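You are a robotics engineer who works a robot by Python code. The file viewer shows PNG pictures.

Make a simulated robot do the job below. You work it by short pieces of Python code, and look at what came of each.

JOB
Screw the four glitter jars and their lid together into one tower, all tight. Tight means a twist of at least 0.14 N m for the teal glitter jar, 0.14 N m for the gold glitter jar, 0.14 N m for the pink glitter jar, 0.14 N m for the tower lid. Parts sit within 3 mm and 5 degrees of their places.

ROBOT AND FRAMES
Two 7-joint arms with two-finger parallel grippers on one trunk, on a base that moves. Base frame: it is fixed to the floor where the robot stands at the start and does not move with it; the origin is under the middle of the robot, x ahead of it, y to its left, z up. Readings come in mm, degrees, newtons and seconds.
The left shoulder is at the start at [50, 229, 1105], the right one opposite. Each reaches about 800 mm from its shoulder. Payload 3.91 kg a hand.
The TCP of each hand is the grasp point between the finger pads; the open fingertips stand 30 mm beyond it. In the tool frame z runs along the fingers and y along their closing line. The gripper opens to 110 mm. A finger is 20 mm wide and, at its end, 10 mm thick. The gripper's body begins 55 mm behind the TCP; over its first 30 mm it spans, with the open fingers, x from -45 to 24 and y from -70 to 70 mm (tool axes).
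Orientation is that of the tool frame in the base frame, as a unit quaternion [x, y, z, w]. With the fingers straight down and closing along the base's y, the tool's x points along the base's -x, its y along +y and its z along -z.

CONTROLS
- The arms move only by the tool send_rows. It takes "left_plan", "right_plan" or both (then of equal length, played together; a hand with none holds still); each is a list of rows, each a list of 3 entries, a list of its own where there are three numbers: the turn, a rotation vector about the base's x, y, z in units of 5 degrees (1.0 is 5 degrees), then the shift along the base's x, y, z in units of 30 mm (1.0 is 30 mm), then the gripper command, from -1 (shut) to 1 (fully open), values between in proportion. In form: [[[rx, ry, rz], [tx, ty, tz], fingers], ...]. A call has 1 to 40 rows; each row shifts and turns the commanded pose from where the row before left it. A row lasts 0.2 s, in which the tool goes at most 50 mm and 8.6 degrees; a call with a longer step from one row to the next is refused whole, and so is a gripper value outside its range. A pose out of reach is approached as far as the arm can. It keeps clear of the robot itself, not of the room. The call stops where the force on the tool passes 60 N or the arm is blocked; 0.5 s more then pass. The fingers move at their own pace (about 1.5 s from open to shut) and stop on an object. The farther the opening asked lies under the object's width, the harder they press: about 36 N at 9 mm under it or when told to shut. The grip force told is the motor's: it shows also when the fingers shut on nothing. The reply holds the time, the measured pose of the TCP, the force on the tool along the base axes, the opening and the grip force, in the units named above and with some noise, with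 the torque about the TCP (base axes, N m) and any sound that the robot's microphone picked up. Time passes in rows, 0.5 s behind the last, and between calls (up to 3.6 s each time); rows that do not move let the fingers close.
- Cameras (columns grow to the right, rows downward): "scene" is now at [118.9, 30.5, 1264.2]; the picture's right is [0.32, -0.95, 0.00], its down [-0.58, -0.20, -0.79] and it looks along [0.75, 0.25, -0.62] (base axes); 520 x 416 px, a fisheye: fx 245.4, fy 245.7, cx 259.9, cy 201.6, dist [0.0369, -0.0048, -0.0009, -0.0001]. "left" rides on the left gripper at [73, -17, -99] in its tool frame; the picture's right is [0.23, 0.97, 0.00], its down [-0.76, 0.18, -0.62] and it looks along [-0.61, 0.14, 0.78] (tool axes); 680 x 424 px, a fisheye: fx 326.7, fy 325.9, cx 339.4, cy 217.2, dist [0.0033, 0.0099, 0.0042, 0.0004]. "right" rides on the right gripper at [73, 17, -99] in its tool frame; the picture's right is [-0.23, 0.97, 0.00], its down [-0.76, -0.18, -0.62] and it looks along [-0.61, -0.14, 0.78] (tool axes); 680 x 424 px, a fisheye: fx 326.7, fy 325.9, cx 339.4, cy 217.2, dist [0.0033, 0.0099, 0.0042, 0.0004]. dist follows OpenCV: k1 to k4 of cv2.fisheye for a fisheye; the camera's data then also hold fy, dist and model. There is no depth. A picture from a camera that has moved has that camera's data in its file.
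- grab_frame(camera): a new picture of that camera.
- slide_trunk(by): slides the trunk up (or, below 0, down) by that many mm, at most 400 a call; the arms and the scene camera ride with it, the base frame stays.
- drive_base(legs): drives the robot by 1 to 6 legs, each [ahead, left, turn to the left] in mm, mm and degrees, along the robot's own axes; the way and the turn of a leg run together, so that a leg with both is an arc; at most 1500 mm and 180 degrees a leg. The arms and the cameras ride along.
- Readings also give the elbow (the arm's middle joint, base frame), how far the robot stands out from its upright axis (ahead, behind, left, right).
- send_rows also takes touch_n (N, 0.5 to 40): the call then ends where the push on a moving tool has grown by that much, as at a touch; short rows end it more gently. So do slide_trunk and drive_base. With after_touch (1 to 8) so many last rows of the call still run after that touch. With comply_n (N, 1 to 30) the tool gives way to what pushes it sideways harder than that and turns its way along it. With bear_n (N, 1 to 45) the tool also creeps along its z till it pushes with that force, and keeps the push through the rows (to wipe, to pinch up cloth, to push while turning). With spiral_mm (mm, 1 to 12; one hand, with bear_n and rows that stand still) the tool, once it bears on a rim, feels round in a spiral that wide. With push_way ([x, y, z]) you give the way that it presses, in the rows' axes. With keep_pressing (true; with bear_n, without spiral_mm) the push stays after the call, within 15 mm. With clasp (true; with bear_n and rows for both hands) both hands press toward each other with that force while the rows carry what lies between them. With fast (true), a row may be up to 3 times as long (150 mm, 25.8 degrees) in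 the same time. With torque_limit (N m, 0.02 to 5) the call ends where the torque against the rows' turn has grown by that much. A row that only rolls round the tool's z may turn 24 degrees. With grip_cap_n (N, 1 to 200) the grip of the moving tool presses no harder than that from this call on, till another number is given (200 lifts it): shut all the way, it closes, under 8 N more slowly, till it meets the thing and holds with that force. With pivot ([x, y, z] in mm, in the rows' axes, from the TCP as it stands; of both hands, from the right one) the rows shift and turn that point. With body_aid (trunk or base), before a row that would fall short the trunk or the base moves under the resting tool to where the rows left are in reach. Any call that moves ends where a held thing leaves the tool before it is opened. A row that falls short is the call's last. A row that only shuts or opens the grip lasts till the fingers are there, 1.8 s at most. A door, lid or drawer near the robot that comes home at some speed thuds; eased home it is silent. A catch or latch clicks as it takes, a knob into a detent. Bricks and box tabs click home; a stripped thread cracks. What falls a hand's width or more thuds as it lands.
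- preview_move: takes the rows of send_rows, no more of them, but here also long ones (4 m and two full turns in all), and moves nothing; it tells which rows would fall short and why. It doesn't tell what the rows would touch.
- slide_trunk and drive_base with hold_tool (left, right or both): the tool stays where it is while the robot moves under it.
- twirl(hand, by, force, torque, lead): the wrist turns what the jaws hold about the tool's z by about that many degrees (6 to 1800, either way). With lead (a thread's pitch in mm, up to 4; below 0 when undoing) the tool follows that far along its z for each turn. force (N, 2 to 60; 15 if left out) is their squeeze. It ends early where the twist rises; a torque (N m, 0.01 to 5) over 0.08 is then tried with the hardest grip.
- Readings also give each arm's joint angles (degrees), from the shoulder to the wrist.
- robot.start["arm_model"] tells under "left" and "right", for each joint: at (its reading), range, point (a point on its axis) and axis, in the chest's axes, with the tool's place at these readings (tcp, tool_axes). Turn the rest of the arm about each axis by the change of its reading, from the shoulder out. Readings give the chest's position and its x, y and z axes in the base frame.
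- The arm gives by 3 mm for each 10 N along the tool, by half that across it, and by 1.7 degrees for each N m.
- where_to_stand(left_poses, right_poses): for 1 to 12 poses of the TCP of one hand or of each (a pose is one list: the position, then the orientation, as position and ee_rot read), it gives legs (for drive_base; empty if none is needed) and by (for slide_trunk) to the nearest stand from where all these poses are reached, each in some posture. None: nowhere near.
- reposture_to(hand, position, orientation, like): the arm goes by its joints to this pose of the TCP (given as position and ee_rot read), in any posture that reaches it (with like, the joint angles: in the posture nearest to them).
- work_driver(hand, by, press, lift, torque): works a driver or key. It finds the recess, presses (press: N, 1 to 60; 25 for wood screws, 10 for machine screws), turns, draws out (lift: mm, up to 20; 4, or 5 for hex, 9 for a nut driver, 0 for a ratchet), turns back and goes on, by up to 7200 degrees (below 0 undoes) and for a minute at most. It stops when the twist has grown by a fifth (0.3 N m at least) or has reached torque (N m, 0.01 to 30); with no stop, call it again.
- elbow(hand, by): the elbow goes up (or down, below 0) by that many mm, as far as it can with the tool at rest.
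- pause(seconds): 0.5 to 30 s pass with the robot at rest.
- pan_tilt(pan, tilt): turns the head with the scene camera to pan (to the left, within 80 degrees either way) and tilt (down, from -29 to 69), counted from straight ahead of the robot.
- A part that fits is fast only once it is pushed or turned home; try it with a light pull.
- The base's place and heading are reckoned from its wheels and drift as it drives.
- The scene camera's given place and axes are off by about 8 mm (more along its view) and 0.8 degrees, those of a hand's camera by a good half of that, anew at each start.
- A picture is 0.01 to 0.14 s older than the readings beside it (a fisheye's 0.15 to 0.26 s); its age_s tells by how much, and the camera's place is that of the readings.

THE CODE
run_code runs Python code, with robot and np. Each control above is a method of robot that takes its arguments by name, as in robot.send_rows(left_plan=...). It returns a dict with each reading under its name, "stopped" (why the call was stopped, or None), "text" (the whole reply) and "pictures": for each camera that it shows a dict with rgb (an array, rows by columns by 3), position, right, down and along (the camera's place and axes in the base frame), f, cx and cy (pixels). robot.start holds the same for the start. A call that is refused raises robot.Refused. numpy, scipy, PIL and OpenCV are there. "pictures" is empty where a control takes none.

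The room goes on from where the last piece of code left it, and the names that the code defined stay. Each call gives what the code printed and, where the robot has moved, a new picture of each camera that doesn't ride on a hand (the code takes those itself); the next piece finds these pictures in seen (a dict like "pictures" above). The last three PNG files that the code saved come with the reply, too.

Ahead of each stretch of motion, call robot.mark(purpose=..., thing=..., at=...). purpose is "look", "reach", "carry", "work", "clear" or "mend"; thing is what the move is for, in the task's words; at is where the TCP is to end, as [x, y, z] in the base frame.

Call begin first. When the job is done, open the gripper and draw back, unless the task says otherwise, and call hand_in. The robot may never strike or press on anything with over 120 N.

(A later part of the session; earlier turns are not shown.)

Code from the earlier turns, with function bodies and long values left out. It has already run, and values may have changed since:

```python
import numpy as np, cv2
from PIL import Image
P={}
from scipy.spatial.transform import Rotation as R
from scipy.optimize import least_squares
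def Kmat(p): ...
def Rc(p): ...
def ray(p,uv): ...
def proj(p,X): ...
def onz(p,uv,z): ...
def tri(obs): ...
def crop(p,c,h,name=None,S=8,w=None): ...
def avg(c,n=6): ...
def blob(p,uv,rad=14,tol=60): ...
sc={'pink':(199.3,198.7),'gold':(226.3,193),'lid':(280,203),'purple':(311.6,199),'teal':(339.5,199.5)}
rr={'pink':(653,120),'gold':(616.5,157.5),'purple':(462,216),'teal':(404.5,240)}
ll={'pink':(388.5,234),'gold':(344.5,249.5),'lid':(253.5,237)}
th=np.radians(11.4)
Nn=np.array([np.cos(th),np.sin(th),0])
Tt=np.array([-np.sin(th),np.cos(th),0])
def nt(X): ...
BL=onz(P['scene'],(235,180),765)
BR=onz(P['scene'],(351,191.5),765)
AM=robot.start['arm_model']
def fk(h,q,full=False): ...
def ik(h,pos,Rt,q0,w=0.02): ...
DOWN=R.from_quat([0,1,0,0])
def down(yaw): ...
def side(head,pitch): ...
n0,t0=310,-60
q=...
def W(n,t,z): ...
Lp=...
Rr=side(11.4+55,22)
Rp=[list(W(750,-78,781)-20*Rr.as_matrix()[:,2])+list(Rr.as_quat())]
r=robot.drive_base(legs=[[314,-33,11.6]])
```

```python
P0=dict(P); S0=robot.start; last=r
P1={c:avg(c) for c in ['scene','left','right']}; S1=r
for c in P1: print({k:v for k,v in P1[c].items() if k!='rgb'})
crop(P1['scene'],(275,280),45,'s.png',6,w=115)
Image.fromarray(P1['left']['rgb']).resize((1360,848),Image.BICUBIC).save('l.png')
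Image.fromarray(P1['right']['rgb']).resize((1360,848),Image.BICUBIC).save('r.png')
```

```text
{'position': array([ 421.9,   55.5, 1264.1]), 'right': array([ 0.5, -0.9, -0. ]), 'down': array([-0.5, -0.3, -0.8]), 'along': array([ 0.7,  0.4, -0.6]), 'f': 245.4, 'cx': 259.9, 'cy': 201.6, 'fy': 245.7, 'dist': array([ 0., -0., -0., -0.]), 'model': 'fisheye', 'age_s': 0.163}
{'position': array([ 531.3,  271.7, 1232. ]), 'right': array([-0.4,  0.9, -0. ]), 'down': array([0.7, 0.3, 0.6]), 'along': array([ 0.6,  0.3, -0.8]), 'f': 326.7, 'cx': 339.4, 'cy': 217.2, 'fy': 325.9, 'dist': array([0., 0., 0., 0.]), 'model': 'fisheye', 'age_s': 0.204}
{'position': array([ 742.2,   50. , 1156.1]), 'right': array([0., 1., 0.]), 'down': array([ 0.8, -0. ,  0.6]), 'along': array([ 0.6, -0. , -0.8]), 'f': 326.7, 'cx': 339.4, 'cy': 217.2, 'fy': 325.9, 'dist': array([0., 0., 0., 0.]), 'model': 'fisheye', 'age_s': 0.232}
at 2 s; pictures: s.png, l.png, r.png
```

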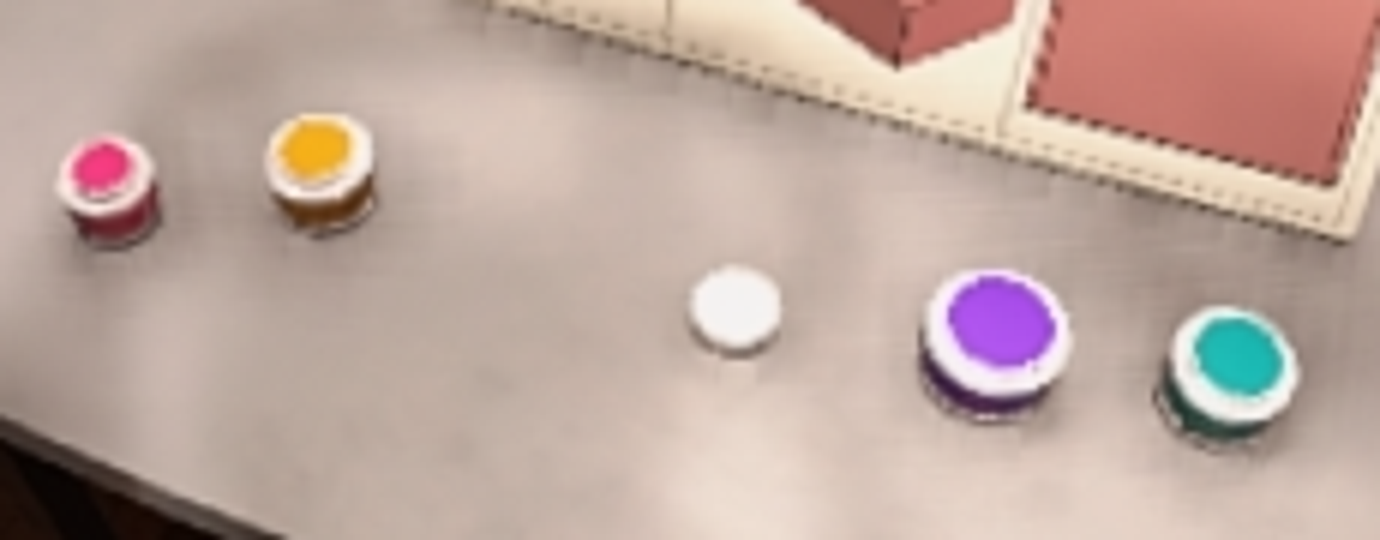

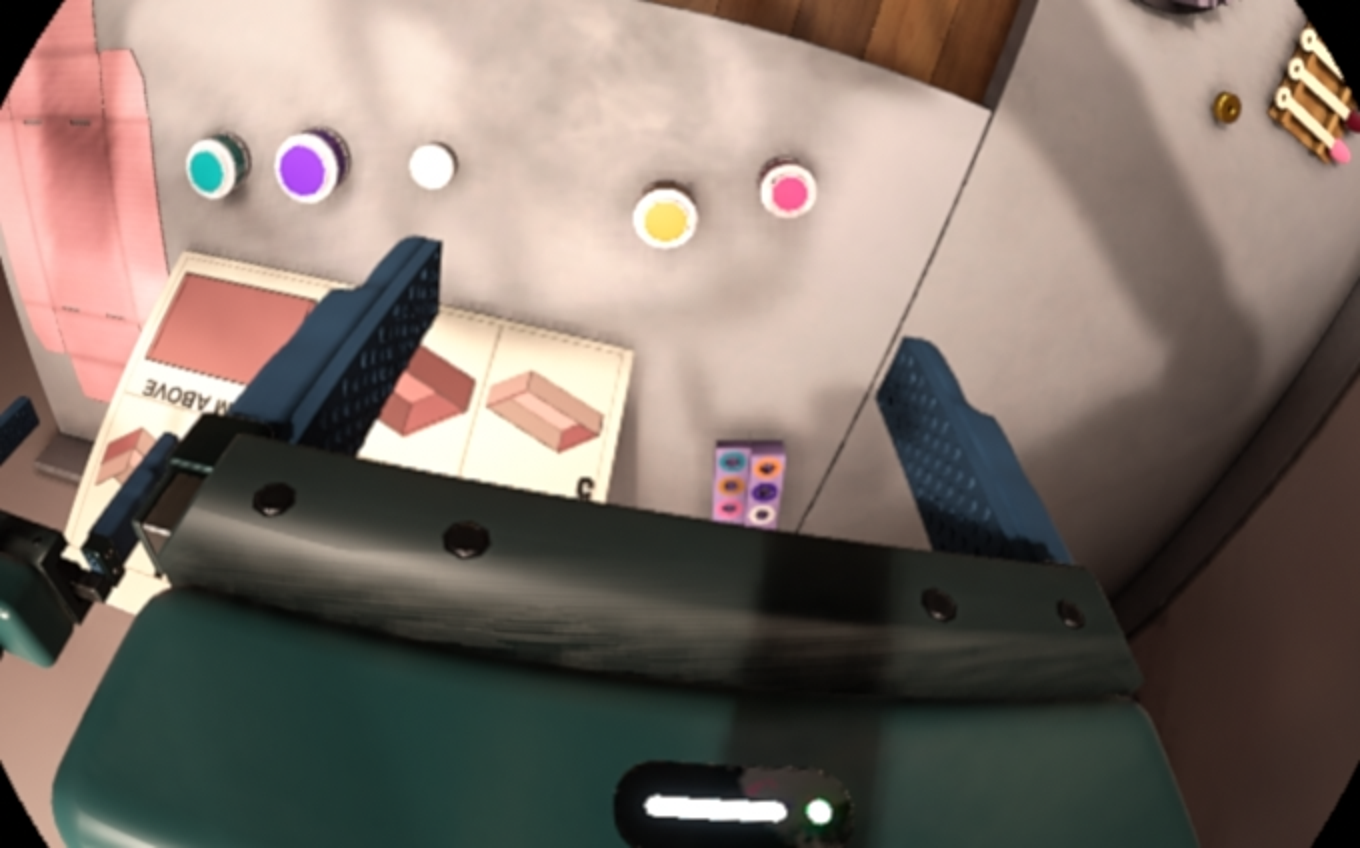

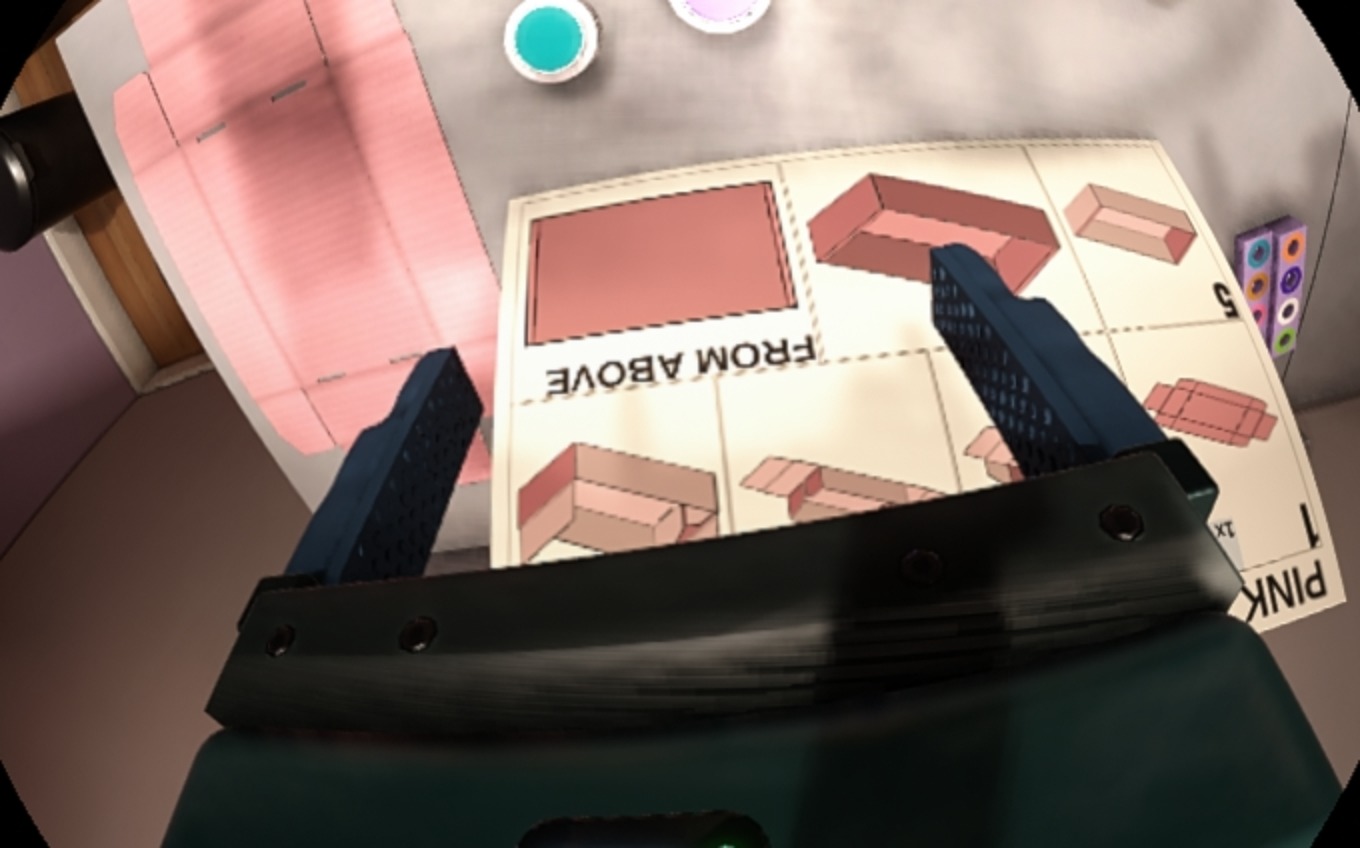

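```python
np.set_printoptions(precision=2,suppress=True,linewidth=160)
def chroma_center(p,uv,rad):
    im=p['rgb'].astype(float); u,v=int(round(uv[0])),int(round(uv[1]))
    ref=im[v-1:v+2,u-1:u+2].mean((0,1))
    d=np.linalg.norm(im-ref,axis=2); thr=0.42*np.linalg.norm(np.array([250,245,245.])-ref)
    n,lab=cv2.connectedComponents((d<thr).astype(np.uint8),connectivity=4); mm=lab==lab[v,u]
    ys,xs=np.nonzero(mm); return np.array([xs.mean(),ys.mean()]),mm.sum()
V=[] # views: (cam, pic, set, {name:uv})
def addview(cam,p,st,d):
    o={}
    for k,uv in d.items():
        if k in ('pink','gold','teal','purple'):
            c,n=chroma_center(p,uv,10); o[k]=c; print(cam,k,c,n)
        else: o[k]=np.array(uv,float)
    V.append((cam,p,st,o))
addview('scene',P0['scene'],0,{**sc,'lid':(280,203)})
addview('left',P0['left'],0,{k:ll[k] for k in ('pink','gold')})
addview('right',P0['right'],0,rr)
addview('scene',P1['scene'],1,dict(pink=(177,262),gold=(212,260),purple=(327,288),teal=(366,294),lid=(282.2,285.8)))
addview('left',P1['left'],1,dict(pink=(394,96),gold=(332,110),purple=(151,84),teal=(103,85),lid=(215.3,82.9)))
addview('right',P1['right'],1,dict(teal=(274,19)))
def corr(p,c):
    q=dict(p); M=Rc(p); q['position']=p['position']+M@c[:3]; M2=M@R.from_rotvec(np.radians(c[3:])).as_matrix()
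    q['right'],q['down'],q['along']=M2.T; return q
names=['pink','gold','lid','purple','teal']
X0={k:onz(P1['scene'],V[3][3][k],800 if k!='lid' else 775) for k in names}
def res(x):
    C={c:x[i*6:i*6+6] for i,c in enumerate(['scene','left','right'])}; b=x[18:21]; X=x[21:].reshape(-1,3)
    out=[C['scene'][:3]/5,C['scene'][3:]/.5,C['left'][:3]/2.7,C['left'][3:]/.3,C['right'][:3]/2.7,C['right'][3:]/.3,b/np.array([3,3,.2])]
    for cam,p,st,o in V:
        q=corr(p,C[cam])
        for k,uv in o.items():
            Y=X[names.index(k)]
            if st==0: Y=R.from_euler('z',b[2],degrees=True).apply(Y-[310,0,0])+[310+b[0],b[1],0]
            out.append((proj(q,Y)[0]-uv)/.35)
    return np.concatenate(out)
s=least_squares(res,np.r_[np.zeros(21),np.concatenate([X0[k] for k in names])])
print(s.x[:21].reshape(-1,3)); cov=np.linalg.inv(s.jac.T@s.jac); sd=np.sqrt(np.diag(cov))
for i,k in enumerate(names): print(k,s.x[21+3*i:24+3*i],sd[21+3*i:24+3*i])
print(s.fun[21:]*.35)
CAL={c:s.x[i*6:i*6+6] for i,c in enumerate(['scene','left','right'])}
XX={k:s.x[21+3*i:24+3*i] for i,k in enumerate(names)}
crop(P1['left'],(165,83),26,'a.png',9,w=80)
crop(P1['right'],(310,25),25,'b.png',9,w=80)
```

```text
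scene pink [198.82 198.62] 34
scene gold [225.86 193.17] 35
scene purple [311.51 198.95] 74
scene teal [339.36 199.64] 42
left pink [388.78 234.39] 95
left gold [344.48 249.95] 118
right pink [653.35 120.73] 107
right gold [616.8  157.14] 152
right purple [461.93 216.75] 418
right teal [404.21 240.31] 286
scene pink [176.42 262.5 ] 62
scene gold [212.02 259.37] 87
scene purple [326.36 288.17] 206
scene teal [365.99 293.93] 143
left pink [394.54  96.66] 231
left gold [332.48 110.69] 309
left purple [150.6   85.04] 421
left teal [102.63  85.44] 243
right teal [273.74  19.1 ] 810
[[ 0.46 -0.33  0.49]
 [-0.17  0.35 -0.05]
 [ 1.22  2.14 -2.09]
 [-0.37  0.19  0.05]
 [-1.07 -2.13  2.06]
 [ 0.2  -0.18 -0.33]
 [-1.34 -2.11  0.02]]
pink [622.08 397.33 809.91] [2.2  2.79 4.2 ]
gold [677.5  330.71 809.26] [2.23 2.49 4.1 ]
lid [707.96 160.46 789.93] [2.39 2.29 4.16]
purple [734.89  67.88 809.66] [2.43 2.4  3.8 ]
teal [759.37 -18.48 810.3 ] [2.47 2.7  3.72]
[ 0.04  0.27 -0.15 -0.12  0.14  0.02  0.03 -0.06  0.1   0.05 -0.04  0.09  0.1   0.1  -0.01  0.13 -0.08 -0.14  0.04 -0.05  0.06 -0.02 -0.13 -0.    0.09 -0.08
  0.02  0.12 -0.09 -0.09 -0.01 -0.1   0.04 -0.05 -0.08 -0.04 -0.03  0.08  0.   -0.06  0.05 -0.05 -0.05  0.03]
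at 2 s; pictures: a.png, b.png
```

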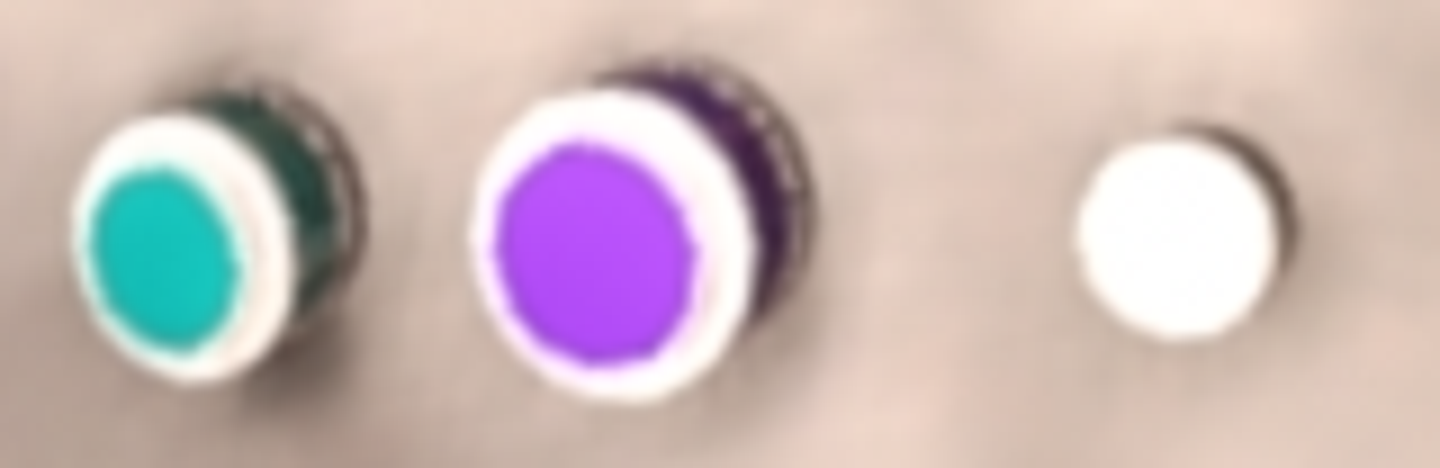

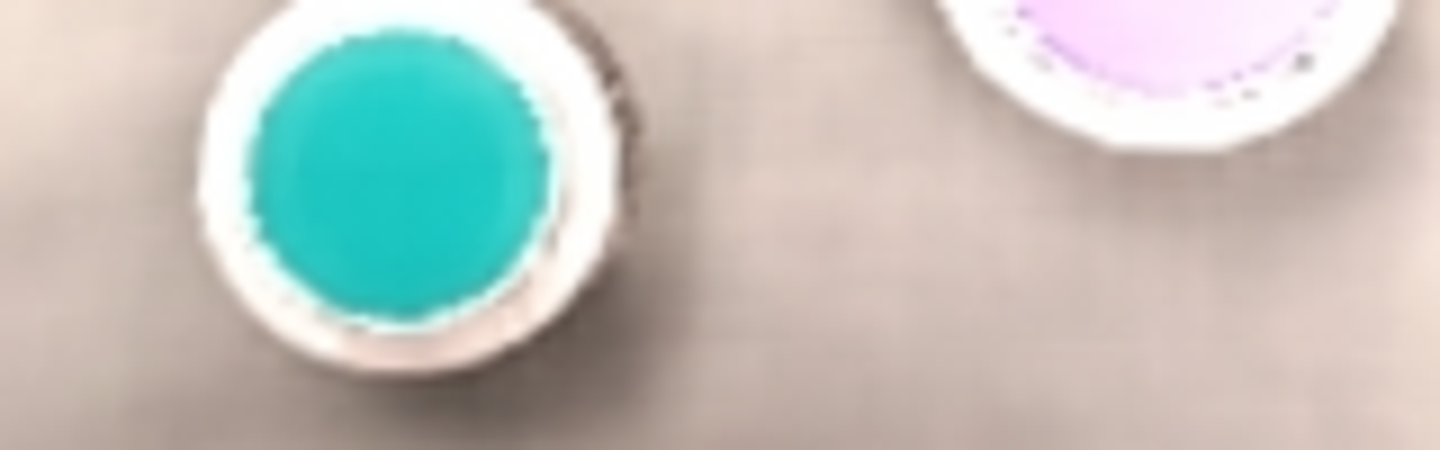

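```python
from scipy.spatial.transform import Slerp
from scipy.interpolate import PchipInterpolator
def pose(h,r=None):
    r=r or last; return np.array(r[h+'_position'],float),R.from_quat(r[h+'_ee_rot'])
def g(w): return float(np.clip(w/55-1,-1,1))
def path(p0,r0,wps,n=None,vmax=42,wmax=7.5,grip=None,ease=True):
    """smooth rows through waypoints [(pos,rot)], grip: value or (from,to)"""
    ps=[p0]+[np.array(w[0],float) for w in wps]; rs=[r0]+[w[1] for w in wps]
    seg=[max(np.linalg.norm(ps[i+1]-ps[i])/vmax,np.degrees((rs[i+1]*rs[i].inv()).magnitude())/wmax,1e-3) for i in range(len(wps))]
    T=np.r_[0,np.cumsum(seg)]
    pi=PchipInterpolator(T,np.array(ps)) if len(ps)>2 else (lambda t: ps[0]+np.outer(t/T[-1],ps[1]-ps[0]))
    sl=Slerp(T,R.concatenate(rs))
    m=n or max(2,int(np.ceil(T[-1]))+(2 if ease else 0))
    while True:
        v=np.ones(m)
        if ease and m>=4: v[0]=v[-1]=.35; v[1]=v[-2]=.75
        t=np.clip(np.r_[0,np.cumsum(v)]/v.sum()*T[-1],0,T[-1]); Pp=pi(t); Rr=sl(t)
        d=np.diff(Pp,axis=0); w=[np.degrees((Rr[i+1]*Rr[i].inv()).as_rotvec()) for i in range(m)]
        if n or (np.linalg.norm(d,axis=1).max()<49 and np.linalg.norm(w,axis=1).max()<8.5): break
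        m+=1
    return [[list(map(float,w[i]/5)),list(map(float,d[i]/30)),grip] for i in range(m)]
def still(n,gr): return [[[0,0,0],[0,0,0],gr] for i in range(n)]
def show(r,hs=('left','right')):
    print('t',r['time'],'stopped:',r['stopped'])
    for h in hs:
        p,q=pose(h,r); M=q.as_matrix()
        print(h,p,'z',M[:,2].round(3),'xaz',round(np.degrees(np.arctan2(M[1,0],M[0,0])),1),'F',r[h+'_ft_force'],'M',r[h+'_moment'],'w',r[h+'_width'],'gf',r[h+'_gripper_force'],'q',r[h+'_joint angles'])
    ex=[l for l in r['text'].split('\n') if not l.startswith(('left_','right_','time','trunk','robot x','stands','chest','head'))]
    if ex: print(ex)
H=66; RH=side(H,22); zH=RH.as_matrix()[:,2]
ZT=776
hold=np.r_[XX['purple'][:2],ZT+16]-20*zH
pre=hold-140*zH+[0,0,10]; print(hold,pre)
p0,r0=pose('right')
rowsR=path(p0,r0,[(pre,RH)],grip=g(80))
print(len(rowsR)); print(robot.preview_move(right_plan=rowsR)['text'])
p0,r0=pose('left')
rowsL=path(p0,r0,[([XX['teal'][0],XX['teal'][1],940],down(-30))],grip=g(80))
print(len(rowsL)); print(robot.preview_move(left_plan=rowsL)['text'])
print(robot.preview_move(left_plan=path(p0,r0,[([XX['teal'][0],XX['teal'][1],940],down(-30))],grip=g(80),n=len(rowsR)),right_plan=rowsR)['text'])
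def chest(X,Rt,r=None):
    r=r or last; A=np.array(r['chest axes']); return A@(np.array(X)-r['chest position']),A@Rt.as_matrix()
q=np.array(last['right_joint angles']); p0,r0=pose('right'); sl=Slerp([0,1],R.concatenate([r0,RH]))
for s_ in np.linspace(0,1,9):
    q,e=ik('right',*chest(p0+(pre-p0)*s_,sl(s_)),q); print(q.round(),round(e,1),fk('right',q,1)[2][3].round(),sl(s_).as_matrix()[:,2])
q,e=ik('right',*chest(hold,RH),q); print(q,e)
```

```text
[727.34  50.94 799.49] [674.55 -67.65 861.94]
21
every row is in reach
12
left hand would fall short: row 6, 7, 8, 9, 10, 11, 12 (row 6: joint 1, 2 at its end (1 is at the shoulder); short by 36.0 mm and 4.0 degrees; another posture of the arm reaches the last pose; with body_aid the robot looks for a place from which the rows are in reach)
left hand would fall short: row 9, 10, 11, 12, 13, 14, 15, 16, 17, 18, 19, 20, 21 (row 9: joint 1, 2 at its end (1 is at the shoulder); short by 5.0 mm and 0.0 degrees; another posture of the arm reaches the last pose; with body_aid the robot looks for a place from which the rows are in reach)
[  98.   16.  -75.   76.  -86.  108. -119.] 0.0 [ 350. -295.   47.] [ 0.  0. -1.]
[  92.   24.  -72.   85.  -82.  102. -103.] 0.0 [ 341. -336.   17.] [-0.09  0.15 -0.98]
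[ 86.  32. -69.  94. -79.  94. -89.] 0.0 [ 322. -379.  -14.] [-0.15  0.31 -0.94]
[ 78.  41. -67. 104. -78.  83. -77.] 0.0 [ 292. -420.  -42.] [-0.16  0.48 -0.87]
[ 70.  51. -65. 113. -78.  69. -67.] 0.0 [ 251. -457.  -64.] [-0.12  0.62 -0.77]
[ 61.  60. -65. 121. -80.  54. -57.] 0.0 [ 204. -489.  -74.] [-0.04  0.74 -0.67]
[ 52.  69. -67. 128. -85.  36. -46.] 0.0 [ 158. -511.  -73.] [ 0.08  0.82 -0.56]
[  41.   75.  -68.  134. -102.   18.  -26.] 0.0 [ 120. -523.  -70.] [ 0.22  0.86 -0.46]
[  -6.   69.  -31.  137. -131.   15.    0.] 0.0 [  55. -516. -120.] [ 0.38  0.85 -0.37]
[  12.5    37.37  -45.86  116.13 -139.27   27.61   -6.39] 0.00581430860506139
at 2 s; pictures: scene
```

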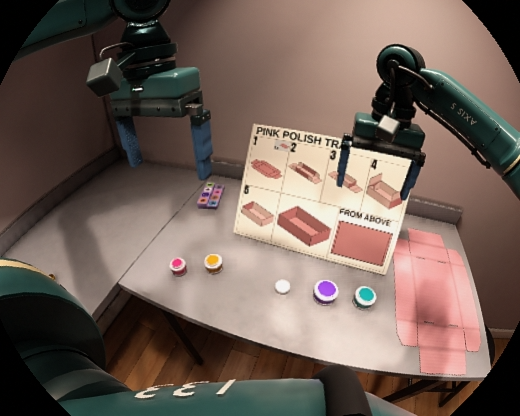

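```python
for H in (72,80,88):
    RH=side(H,22); zH=RH.as_matrix()[:,2]
    hold=np.r_[XX['purple'][:2],ZT+16]-20*zH
    pre=hold-165*zH+[0,0,10]; print(H,hold,pre)
    q=np.array(last['right_joint angles']); p0,r0=pose('right'); sl=Slerp([0,1],R.concatenate([r0,RH]))
    for s_ in np.linspace(0,1,9):
        q,e=ik('right',*chest(p0+(pre-p0)*s_,sl(s_)),q)
    print(q.round(),round(e,1),fk('right',q,1)[2][3].round())
    for s_ in (.5,1):
        q,e=ik('right',*chest(pre+(hold-pre)*s_,RH),q);print(q.round(),round(e,1),fk('right',q,1)[2][3].round())
q=np.array([95,10,-100,75,90,-80,30.])
for k,z,yaw in (('teal',930,-44),('teal',820,-44),('purple',850,-44),('purple',850,-134),('purple',940,60),('purple',940,-200),('gold',820,60),('pink',820,60)):
    q,e=ik('left',*chest([*XX[k][:2],z],down(yaw)),q);print(k,z,yaw,q.round(),round(e,1),fk('left',q,1)[2][3].round())
```

```text
72 [729.16  50.24 799.49] [681.88 -95.26 871.3 ]
[ 19.  83. -56. 133. -45.   7. -79.] 0.1 [  78. -535.  -47.]
[   9.   56.  -40.  125. -110.   23.  -25.] 0.1 [  94. -479. -179.]
[  15.   38.  -45.  113. -121.   28.  -23.] 0.0 [ 128. -410. -240.]
80 [731.67  49.62 799.49] [ 705.1  -101.05  871.3 ]
[ 31.  81. -62. 125. -36.  21. -87.] 0.0 [  93. -532.  -54.]
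[ 51.  65. -86. 119. -52.  10. -72.] 0.0 [ 166. -502.  -93.]
[ 60.  49. -99. 109. -51.   0. -71.] 0.0 [ 238. -449. -112.]
88 [734.24  49.35 799.49] [ 728.9  -103.55  871.3 ]
[ 36.  75. -61. 115. -37.  35. -87.] 0.0 [ 114. -525.  -72.]
[ 43.  62. -71. 112. -51.  26. -77.] 0.0 [ 165. -493. -116.]
[ 48.  48. -81. 104. -59.  19. -70.] 0.0 [ 218. -445. -147.]
teal 930 -44 [ 96.  -5. -95.  74.  97. -87.  23.] 0.0 [355. 181.  31.]
teal 820 -44 [  86.   -7. -103.   71.   90.  -77.   23.] 0.0 [354. 173. -27.]
purple 850 -44 [  91.   11. -102.   91.   90.  -78.   25.] 0.0 [358. 266.  -1.]
purple 850 -134 [  90.   11. -102.   91.   90.  -78.  -65.] 0.0 [358. 266.  -2.]
purple 940 60 [ 148.  -15. -147.  120.   75.   -6. -172.] 101.6 [222. 137. 242.]
purple 940 -200 [ 129.   -2. -133.   92.  137.  -55. -148.] 0.0 [299. 202. 183.]
gold 820 60 [ 112.   29. -147.  130.   44.  -57. -172.] 141.6 [311. 372.  88.]
pink 820 60 [ 108.   38. -147.  137.   43.  -71. -172.] 168.0 [295. 409.  64.]
at 2 s; pictures: none, as the robot has not moved
```

```python
H=74; RH=side(H,22); zH=RH.as_matrix()[:,2]
hold=np.r_[XX['purple'][:2],ZT+16]-20*zH
pre=hold-165*zH+[0,0,10]
p0,r0=pose('right')
rowsR=path(p0,r0,[(pre,RH)],grip=g(80))
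pv=robot.preview_move(right_plan=rowsR+path(pre,RH,[(hold,RH)],grip=g(80)))['text']; print(pv)
if pv.startswith('every'):
    robot.mark(purpose='reach',thing='purple glitter jar',at=list(map(float,pre)))
    last=robot.send_rows(right_plan=rowsR); show(last); print(pre,last['right_elbow'])
    P2r=avg('right'); S2r=last
    Image.fromarray(P2r['rgb']).resize((1360,848),Image.BICUBIC).save('r.png')
```

```text
every row is in reach
t 7.0 stopped: None
left [ 600.5  301.2 1134. ] z [-0.  0. -1.] xaz -168.4 F [-0.1, 0.6, 0.3] M [-0.02, -0.03, 0.03] w 110.1 gf 0.0 q [-18.0, 132.1, 45.9, 113.9, 134.5, -90.4, 47.9]
right [687.9 -99.6 871.2] z [ 0.26  0.89 -0.38] xaz 74.1 F [0.0, 0.8, -0.1] M [-0.02, -0.02, 0.01] w 79.9 gf 0.1 q [23.7, 83.3, -58.9, 131.2, -36.4, 10.3, -87.1]
["right joints allow a turn about the tool's z of: [330.0, -120.0]"]
[687.61 -97.01 871.3 ] [497.4, -507.7, 1060.8]
at 7 s; pictures: scene, r.png
```

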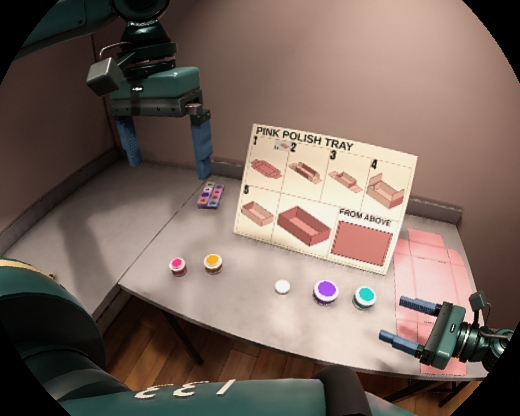

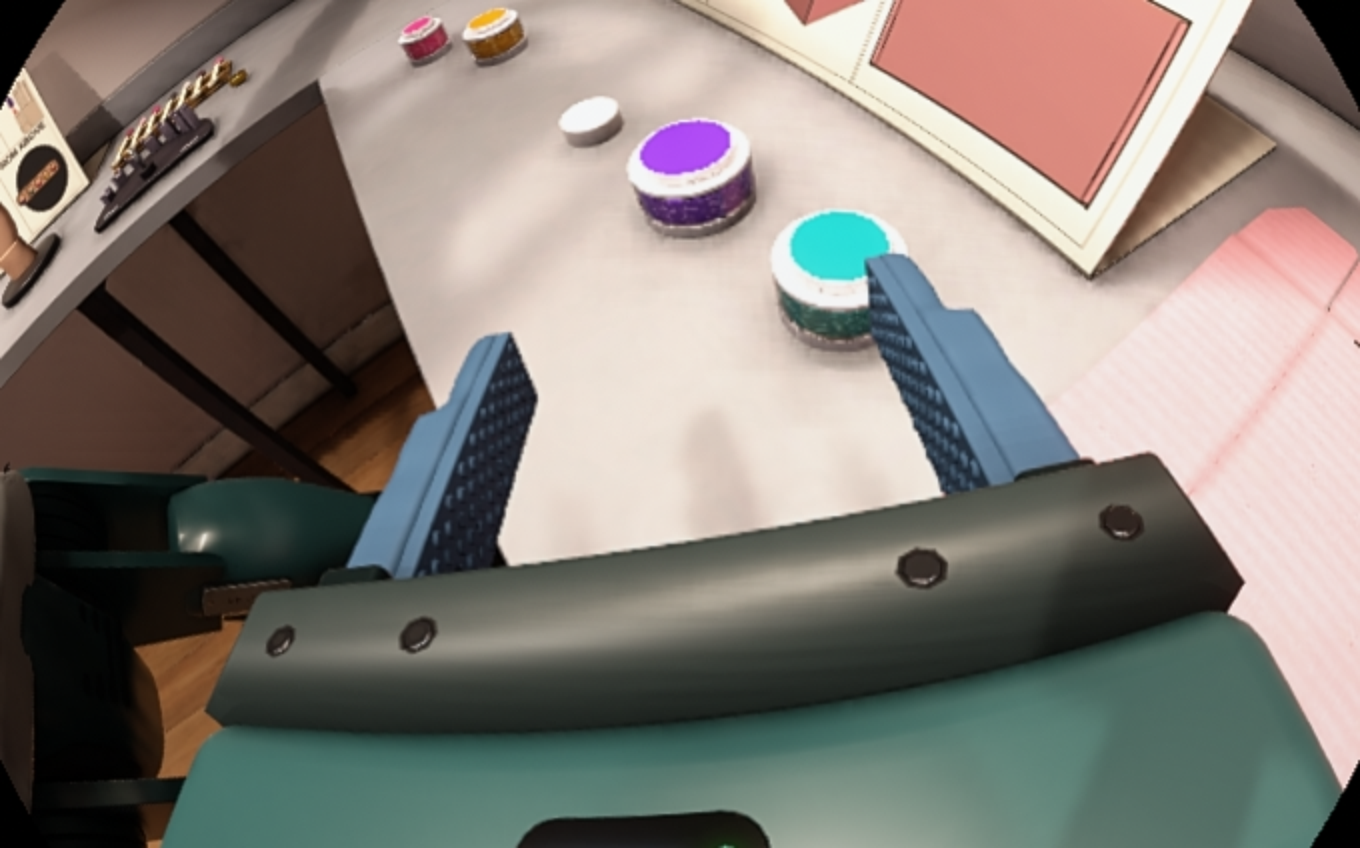

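```python
P2s=avg('scene')
crop(P2r,(345,88),42,'a.png',12,w=50)
crop(P2r,(420,138),44,'b.png',12,w=50)
crop(P2r,(255,40),40,'c.png',10,w=65)
```

```text
at 7 s; pictures: a.png, b.png, c.png
```

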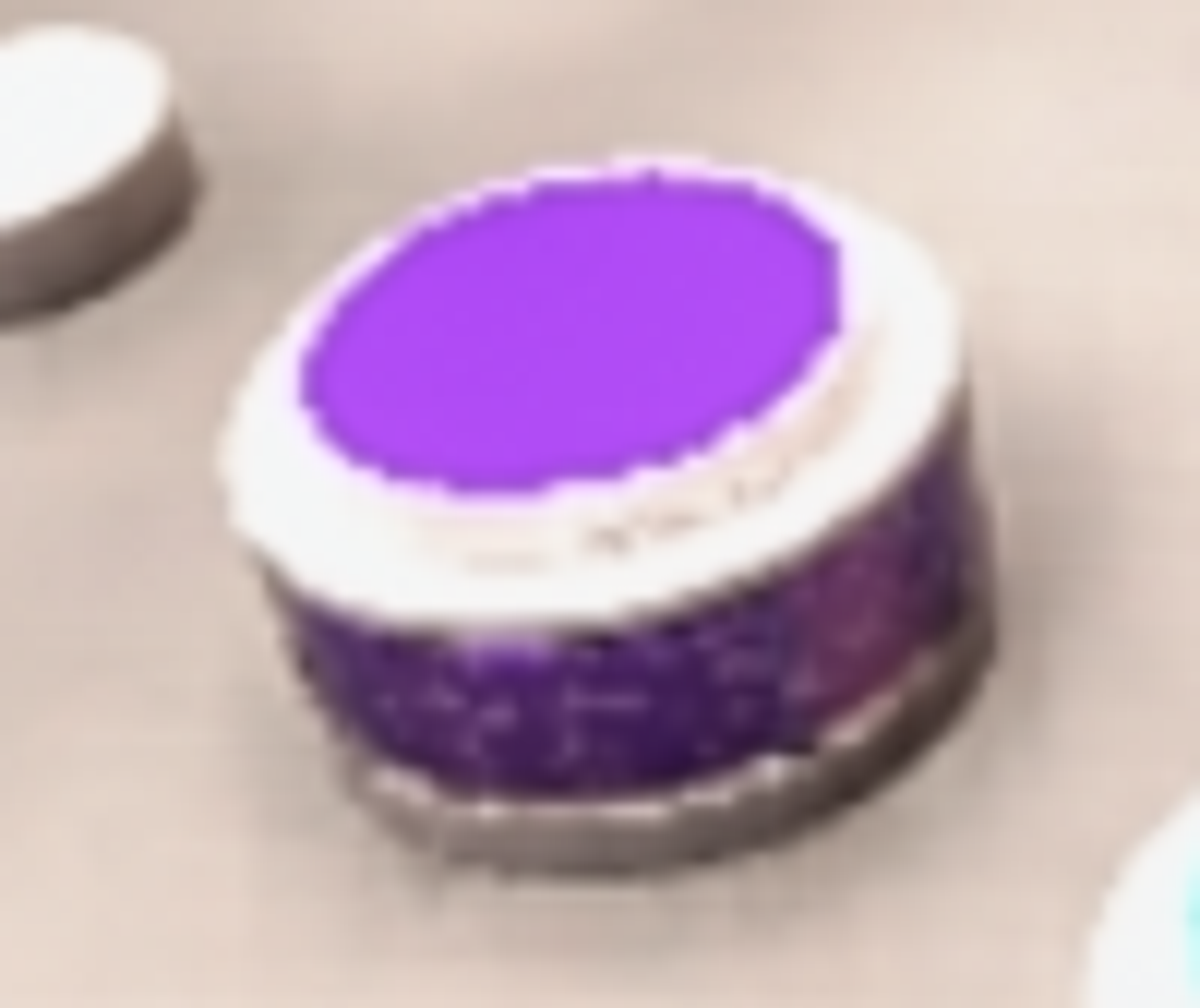

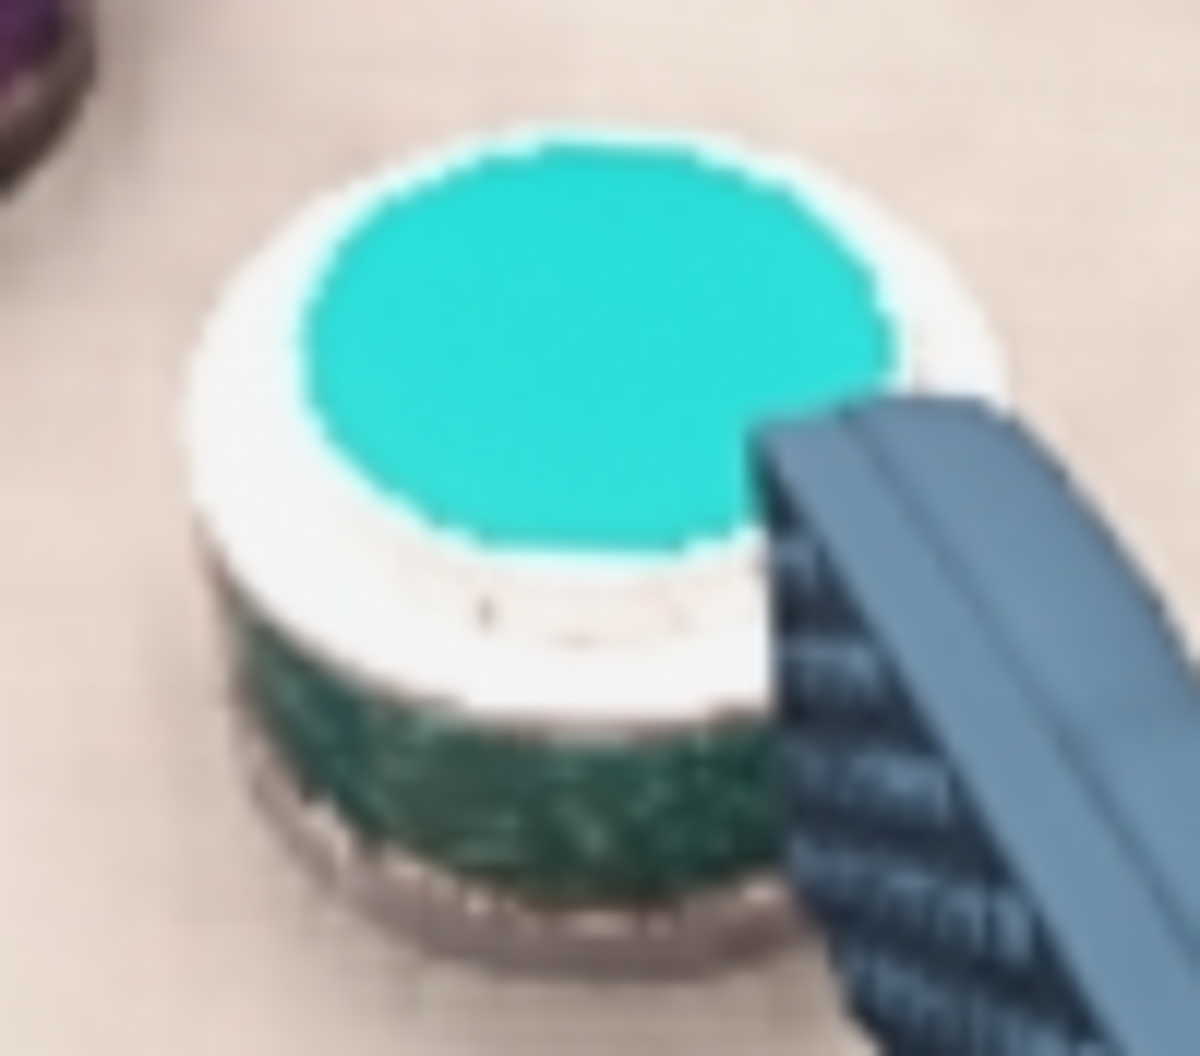

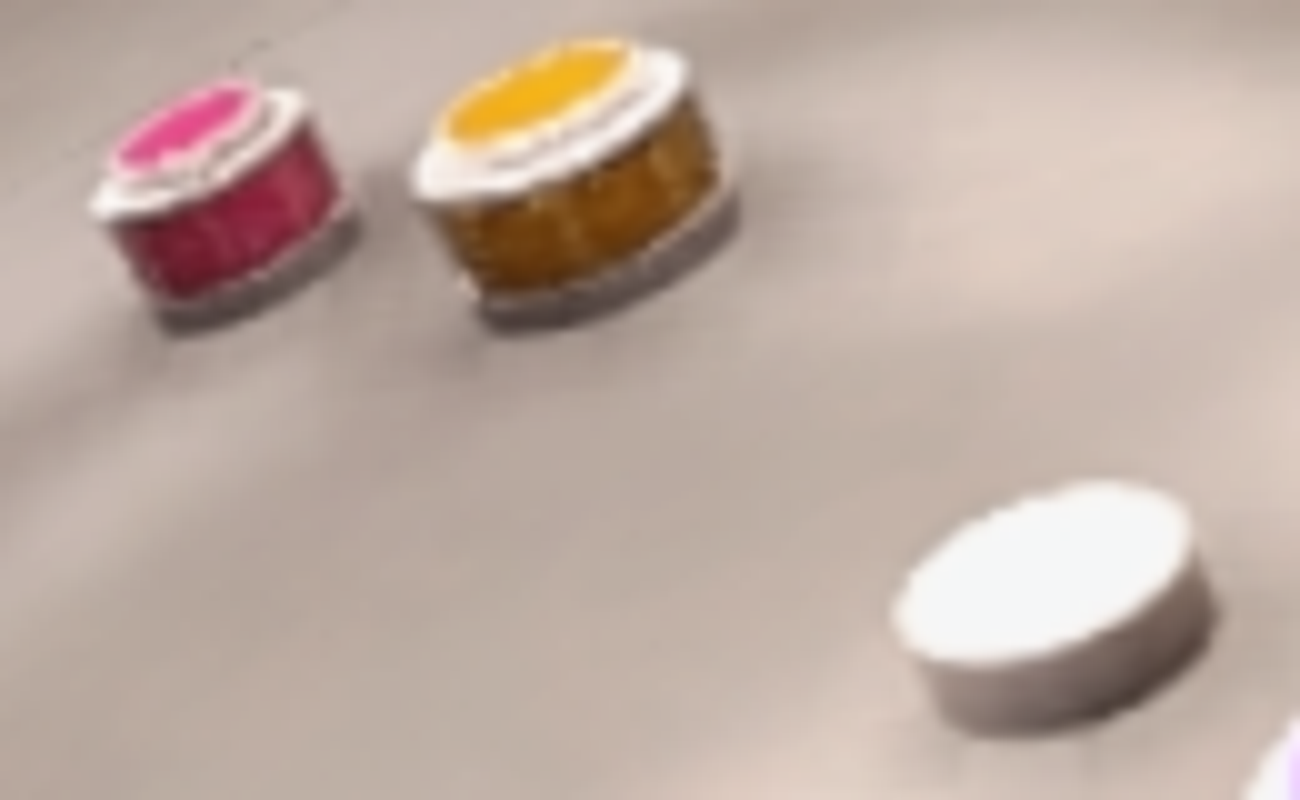

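```python
q0=np.array(last['left_joint angles'])
A=np.array(last['chest axes']); C=np.array(last['chest position'])
for tgt,seed in (([*XX['teal'][:2],930],[96,-5,-95,74,97,-87,23]),([*XX['teal'][:2],930],[105,5,-115,74,110,-80,23])):
    q1,e=ik('left',*chest(tgt,down(-48)),np.array(seed,float)); print(q1,e)
    for s_ in np.linspace(0,1,11):
        p,Rt,pts=fk('left',q0+(q1-q0)*s_,1)
        print(nt(A.T@p+C),(A.T@Rt)[:,2],'wrist',nt(A.T@pts[5]+C),'elbow',nt(A.T@pts[3]+C))
# sign corners
def T3(obs): 
    X,e=tri([(corr(p,CAL[c]),np.array(uv)) for c,p,uv in obs]); return nt(X),e
print(T3([('scene',P1['scene'],(254,124)),('right',P1['right'],(672,300))]))
print(T3([('scene',P1['scene'],(385.5,274)),('right',P1['right'],(255,100)),('right',P2r,(547,138))]))
```

```text
[ 95.9   -5.2  -94.49  73.85  97.06 -86.83  19.11] 0.0006627948143799399
[ 649.  177. 1134.] [ 0. -0. -1.] wrist [ 649.  177. 1324.] elbow [ 436.  389. 1308.]
[ 664.  258. 1137.] [ 0.13 -0.16 -0.98] wrist [ 645.  292. 1323.] elbow [ 390.  437. 1258.]
[ 673.  316. 1109.] [ 0.24 -0.32 -0.92] wrist [ 641.  384. 1284.] elbow [ 367.  467. 1190.]
[ 690.  337. 1059.] [ 0.29 -0.48 -0.83] wrist [ 653.  437. 1217.] elbow [ 373.  479. 1116.]
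[ 719.  312. 1005.] [ 0.28 -0.62 -0.73] wrist [ 690.  438. 1144.] elbow [ 406.  471. 1049.]
[753. 244. 964.] [ 0.2  -0.73 -0.65] wrist [ 744.  388. 1088.] elbow [ 462.  443. 1002.]
[779. 148. 944.] [ 0.06 -0.77 -0.63] wrist [ 797.  294. 1064.] elbow [527. 398. 982.]
[784.  42. 940.] [-0.09 -0.72 -0.69] wrist [ 829.  173. 1070.] elbow [591. 339. 992.]
[771. -54. 940.] [-0.19 -0.56 -0.8 ] wrist [ 827.   44. 1093.] elbow [ 639.  270. 1027.]
[ 750. -125.  936.] [-0.17 -0.31 -0.94] wrist [ 793.  -73. 1114.] elbow [ 664.  196. 1078.]
[ 741. -168.  930.] [ 0. -0. -1.] wrist [ 741. -168. 1120.] elbow [ 662.  121. 1134.]
[ 105.58   -7.03 -106.87   73.85  110.59  -77.02   16.67] 0.0016594513444522702
[ 649.  177. 1134.] [ 0. -0. -1.] wrist [ 649.  177. 1324.] elbow [ 436.  389. 1308.]
[ 664.  256. 1138.] [ 0.14 -0.18 -0.97] wrist [ 645.  295. 1323.] elbow [ 388.  437. 1257.]
[ 674.  310. 1110.] [ 0.26 -0.37 -0.89] wrist [ 640.  388. 1280.] elbow [ 365.  468. 1187.]
[ 694.  323. 1063.] [ 0.32 -0.55 -0.77] wrist [ 655.  437. 1210.] elbow [ 374.  479. 1113.]
[ 726.  289. 1015.] [ 0.3  -0.7  -0.65] wrist [ 697.  431. 1138.] elbow [ 413.  469. 1048.]
[760. 212. 982.] [ 0.2  -0.81 -0.56] wrist [ 754.  369. 1088.] elbow [ 473.  440. 1006.]
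[780. 108. 970.] [ 0.04 -0.84 -0.54] wrist [ 805.  266. 1072.] elbow [543. 392. 996.]
[776.   1. 967.] [-0.12 -0.78 -0.61] wrist [ 829.  141. 1083.] elbow [ 606.  332. 1016.]
[755. -88. 960.] [-0.22 -0.61 -0.76] wrist [ 819.   17. 1105.] elbow [ 650.  261. 1062.]
[ 736. -145.  944.] [-0.18 -0.33 -0.92] wrist [ 783.  -90. 1120.] elbow [ 666.  187. 1121.]
[ 741. -168.  930.] [ 0. -0. -1.] wrist [ 741. -168. 1120.] elbow [ 652.  113. 1181.]
(array([ 995.,  178., 1042.]), [array([ 0. , -0.2]), array([-0.2, -0.5])])
(array([ 827., -224.,  789.]), [array([-0.1, -0.4]), array([-1.6,  1.8]), array([-3.8,  1.3])])
at 7 s; pictures: none, as the robot has not moved
```

```python
tg=[float(XX['teal'][0]),float(XX['teal'][1]),920.]
robot.mark(purpose='reach',thing='teal glitter jar',at=[tg[0],tg[1],820.])
last=robot.reposture_to(hand='left',position=tg,orientation=list(map(float,down(-50).as_quat())),like=[100,-5,-101,74,102,-82,17]); show(last); print(tg,last['left_elbow'])
P3l=avg('left'); P3r=avg('right'); P3s=avg('scene'); S3=last
Image.fromarray(P3l['rgb']).resize((1360,848),Image.BICUBIC).save('l.png')
Image.fromarray(P3r['rgb']).resize((1360,848),Image.BICUBIC).save('r.png')
crop(P3s,(410,280),100,'s.png',5,w=110)
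```

```text
Traceback (most recent call last):
  File "code14", line 4, in <module>
    last=robot.reposture_to(hand='left',position=tg,orientation=list(map(float,down(-50).as_quat())),like=[100,-5,-101,74,102,-82,17]); show(last); print(tg,last['left_elbow'])
Refused: it found no way there; nothing moved
at 7 s; pictures: scene
```

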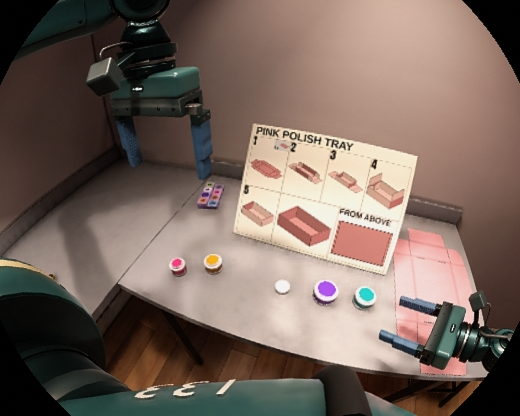

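```python
pL,_=pose('left')
def dev(tgt,yaw,seed):
    q1,e=ik('left',*chest(tgt,down(yaw)),np.array(seed,float)); D=[];Z=[]
    for s_ in np.linspace(0,1,31):
        p=A.T@fk('left',q0+(q1-q0)*s_)[0]+C; u=np.array(tgt)-pL; k=np.clip((p-pL)@u/(u@u),0,1)
        D.append(np.linalg.norm(p-pL-k*u)); Z.append(p[2])
    return q1.round(),round(e,1),round(max(D)),round(min(Z))
for n,t,z in ((741,-168,920),(735,-80,950),(720,0,980),(700,60,1000),(700,120,1000)):
    for seed in ([100,-5,-101,74,102,-82,17],[100,30,-90,95,102,-82,17],[80,30,-70,95,80,-90,17]):
        print((n,t,z),dev(W(n,t,z),-40,seed))
```

```text
(741, -168, 920) (array([ 100.,   -6., -101.,   74.,  103.,  -81.,   26.]), np.float64(0.0), 198, 920)
(741, -168, 920) (array([ 96.,  -5., -97.,  74.,  98., -85.,  27.]), np.float64(0.0), 206, 920)
(741, -168, 920) (array([ 82.,  -6., -79.,  74.,  80., -99.,  27.]), np.float64(0.0), 239, 897)
(735, -80, 950) (array([ 104.,   11., -100.,   91.,  104.,  -82.,   27.]), np.float64(0.0), 165, 950)
(735, -80, 950) (array([100.,  11., -95.,  91., 100., -86.,  28.]), np.float64(0.0), 172, 950)
(735, -80, 950) (array([  84.,   10.,  -77.,   91.,   84., -102.,   28.]), np.float64(0.0), 201, 938)
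(720, 0, 980) (array([108.,  26., -99., 104., 106., -85.,  25.]), np.float64(0.0), 147, 980)
(720, 0, 980) (array([103.,  26., -94., 104., 102., -89.,  26.]), np.float64(0.0), 152, 980)
(720, 0, 980) (array([  86.,   24.,  -73.,  104.,   90., -106.,   28.]), np.float64(0.0), 174, 971)
(700, 60, 1000) (array([111.,  38., -98., 113., 107., -88.,  22.]), np.float64(0.0), 140, 1000)
(700, 60, 1000) (array([106.,  38., -92., 113., 104., -92.,  23.]), np.float64(0.0), 144, 1000)
(700, 60, 1000) (array([  87.,   36.,  -70.,  113.,   95., -108.,   26.]), np.float64(0.0), 160, 992)
(700, 120, 1000) (array([112.,  48., -99., 116., 106., -90.,  15.]), np.float64(0.0), 148, 1000)
(700, 120, 1000) (array([106.,  49., -92., 116., 104., -94.,  16.]), np.float64(0.0), 151, 999)
(700, 120, 1000) (array([  85.,   46.,  -68.,  116.,   96., -108.,   19.]), np.float64(0.0), 162, 994)
at 7 s; pictures: none, as the robot has not moved
```

```python
tg=list(map(float,W(735,-85,945)))
robot.mark(purpose='reach',thing='teal glitter jar',at=[759.,-18.,820.])
last=robot.reposture_to(hand='left',position=tg,orientation=list(map(float,down(-40).as_quat())),like=[104,10,-101,90,104,-81,27]); show(last); print(tg,last['left_elbow'])
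P3l=avg('left'); P3r=avg('right'); P3s=avg('scene'); S3=last
Image.fromarray(P3l['rgb']).resize((1360,848),Image.BICUBIC).save('l.png')
Image.fromarray(P3r['rgb']).resize((1360,848),Image.BICUBIC).save('r.png')
crop(P3s,(410,280),100,'s.png',5,w=110)
```

```text
Traceback (most recent call last):
  File "code16", line 4, in <module>
    last=robot.reposture_to(hand='left',position=tg,orientation=list(map(float,down(-40).as_quat())),like=[104,10,-101,90,104,-81,27]); show(last); print(tg,last['left_elbow'])
Refused: it found no way there; nothing moved
at 7 s; pictures: scene
```

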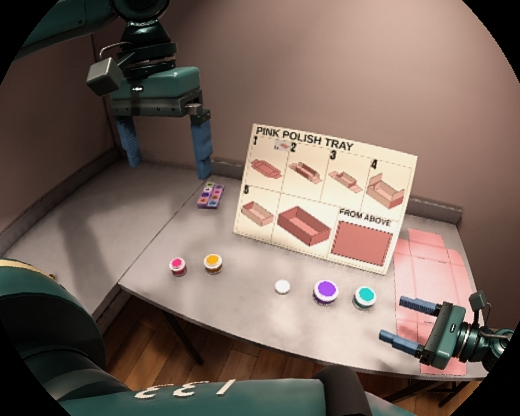

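```python
ok=False
for (n,t,z,yaw) in ((730,-120,980,-40),(715,-60,990,-30),(700,0,1000,-20),(690,60,1020,-10),(680,120,1040,0)):
    tg=list(map(float,W(n,t,z)))
    q1,e=ik('left',*chest(tg,down(yaw)),np.array([104,20,-101,95,104,-81,27.]))
    try:
        last=robot.reposture_to(hand='left',position=tg,orientation=list(map(float,down(yaw).as_quat())),like=list(map(float,q1))); ok=True
        print('went',n,t,z,yaw); break
    except robot.Refused as ex: print((n,t,z,yaw),q1.round(),ex)
if ok:
    show(last); print(tg,last['left_elbow'])
    P3l=avg('left'); P3r=avg('right'); P3s=avg('scene'); S3=last
    Image.fromarray(P3l['rgb']).resize((1360,848),Image.BICUBIC).save('l.png')
```

```text
(730, -120, 980, -40) [106.   4. -98.  85. 107. -85.  28.] it found no way there; nothing moved
(715, -60, 990, -30) [109.  15. -99.  97. 108. -85.  39.] it found no way there; nothing moved
(700, 0, 1000, -20) [ 112.   26. -100.  108.  109.  -85.   47.] it found no way there; nothing moved
went 690 60 1020 -10
t 11.6 stopped: None
left [ 665.2  195.9 1019.1] z [-0. -0. -1.] xaz 170.0 F [-0.3, 0.1, -0.9] M [0.02, 0.01, -0.02] w 110.1 gf 0.1 q [112.6, 37.8, -96.3, 113.5, 109.6, -90.1, 53.1]
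right [687.7 -99.8 871.1] z [ 0.26  0.89 -0.38] xaz 74.1 F [0.0, 0.6, 0.3] M [-0.02, 0.0, 0.01] w 79.9 gf 0.2 q [22.6, 83.1, -58.0, 131.0, -37.0, 10.4, -86.7]
[664.5276700662406, 195.19983533890036, 1020.0] [515.9, 455.9, 1200.9]
at 12 s; pictures: scene, l.png
```

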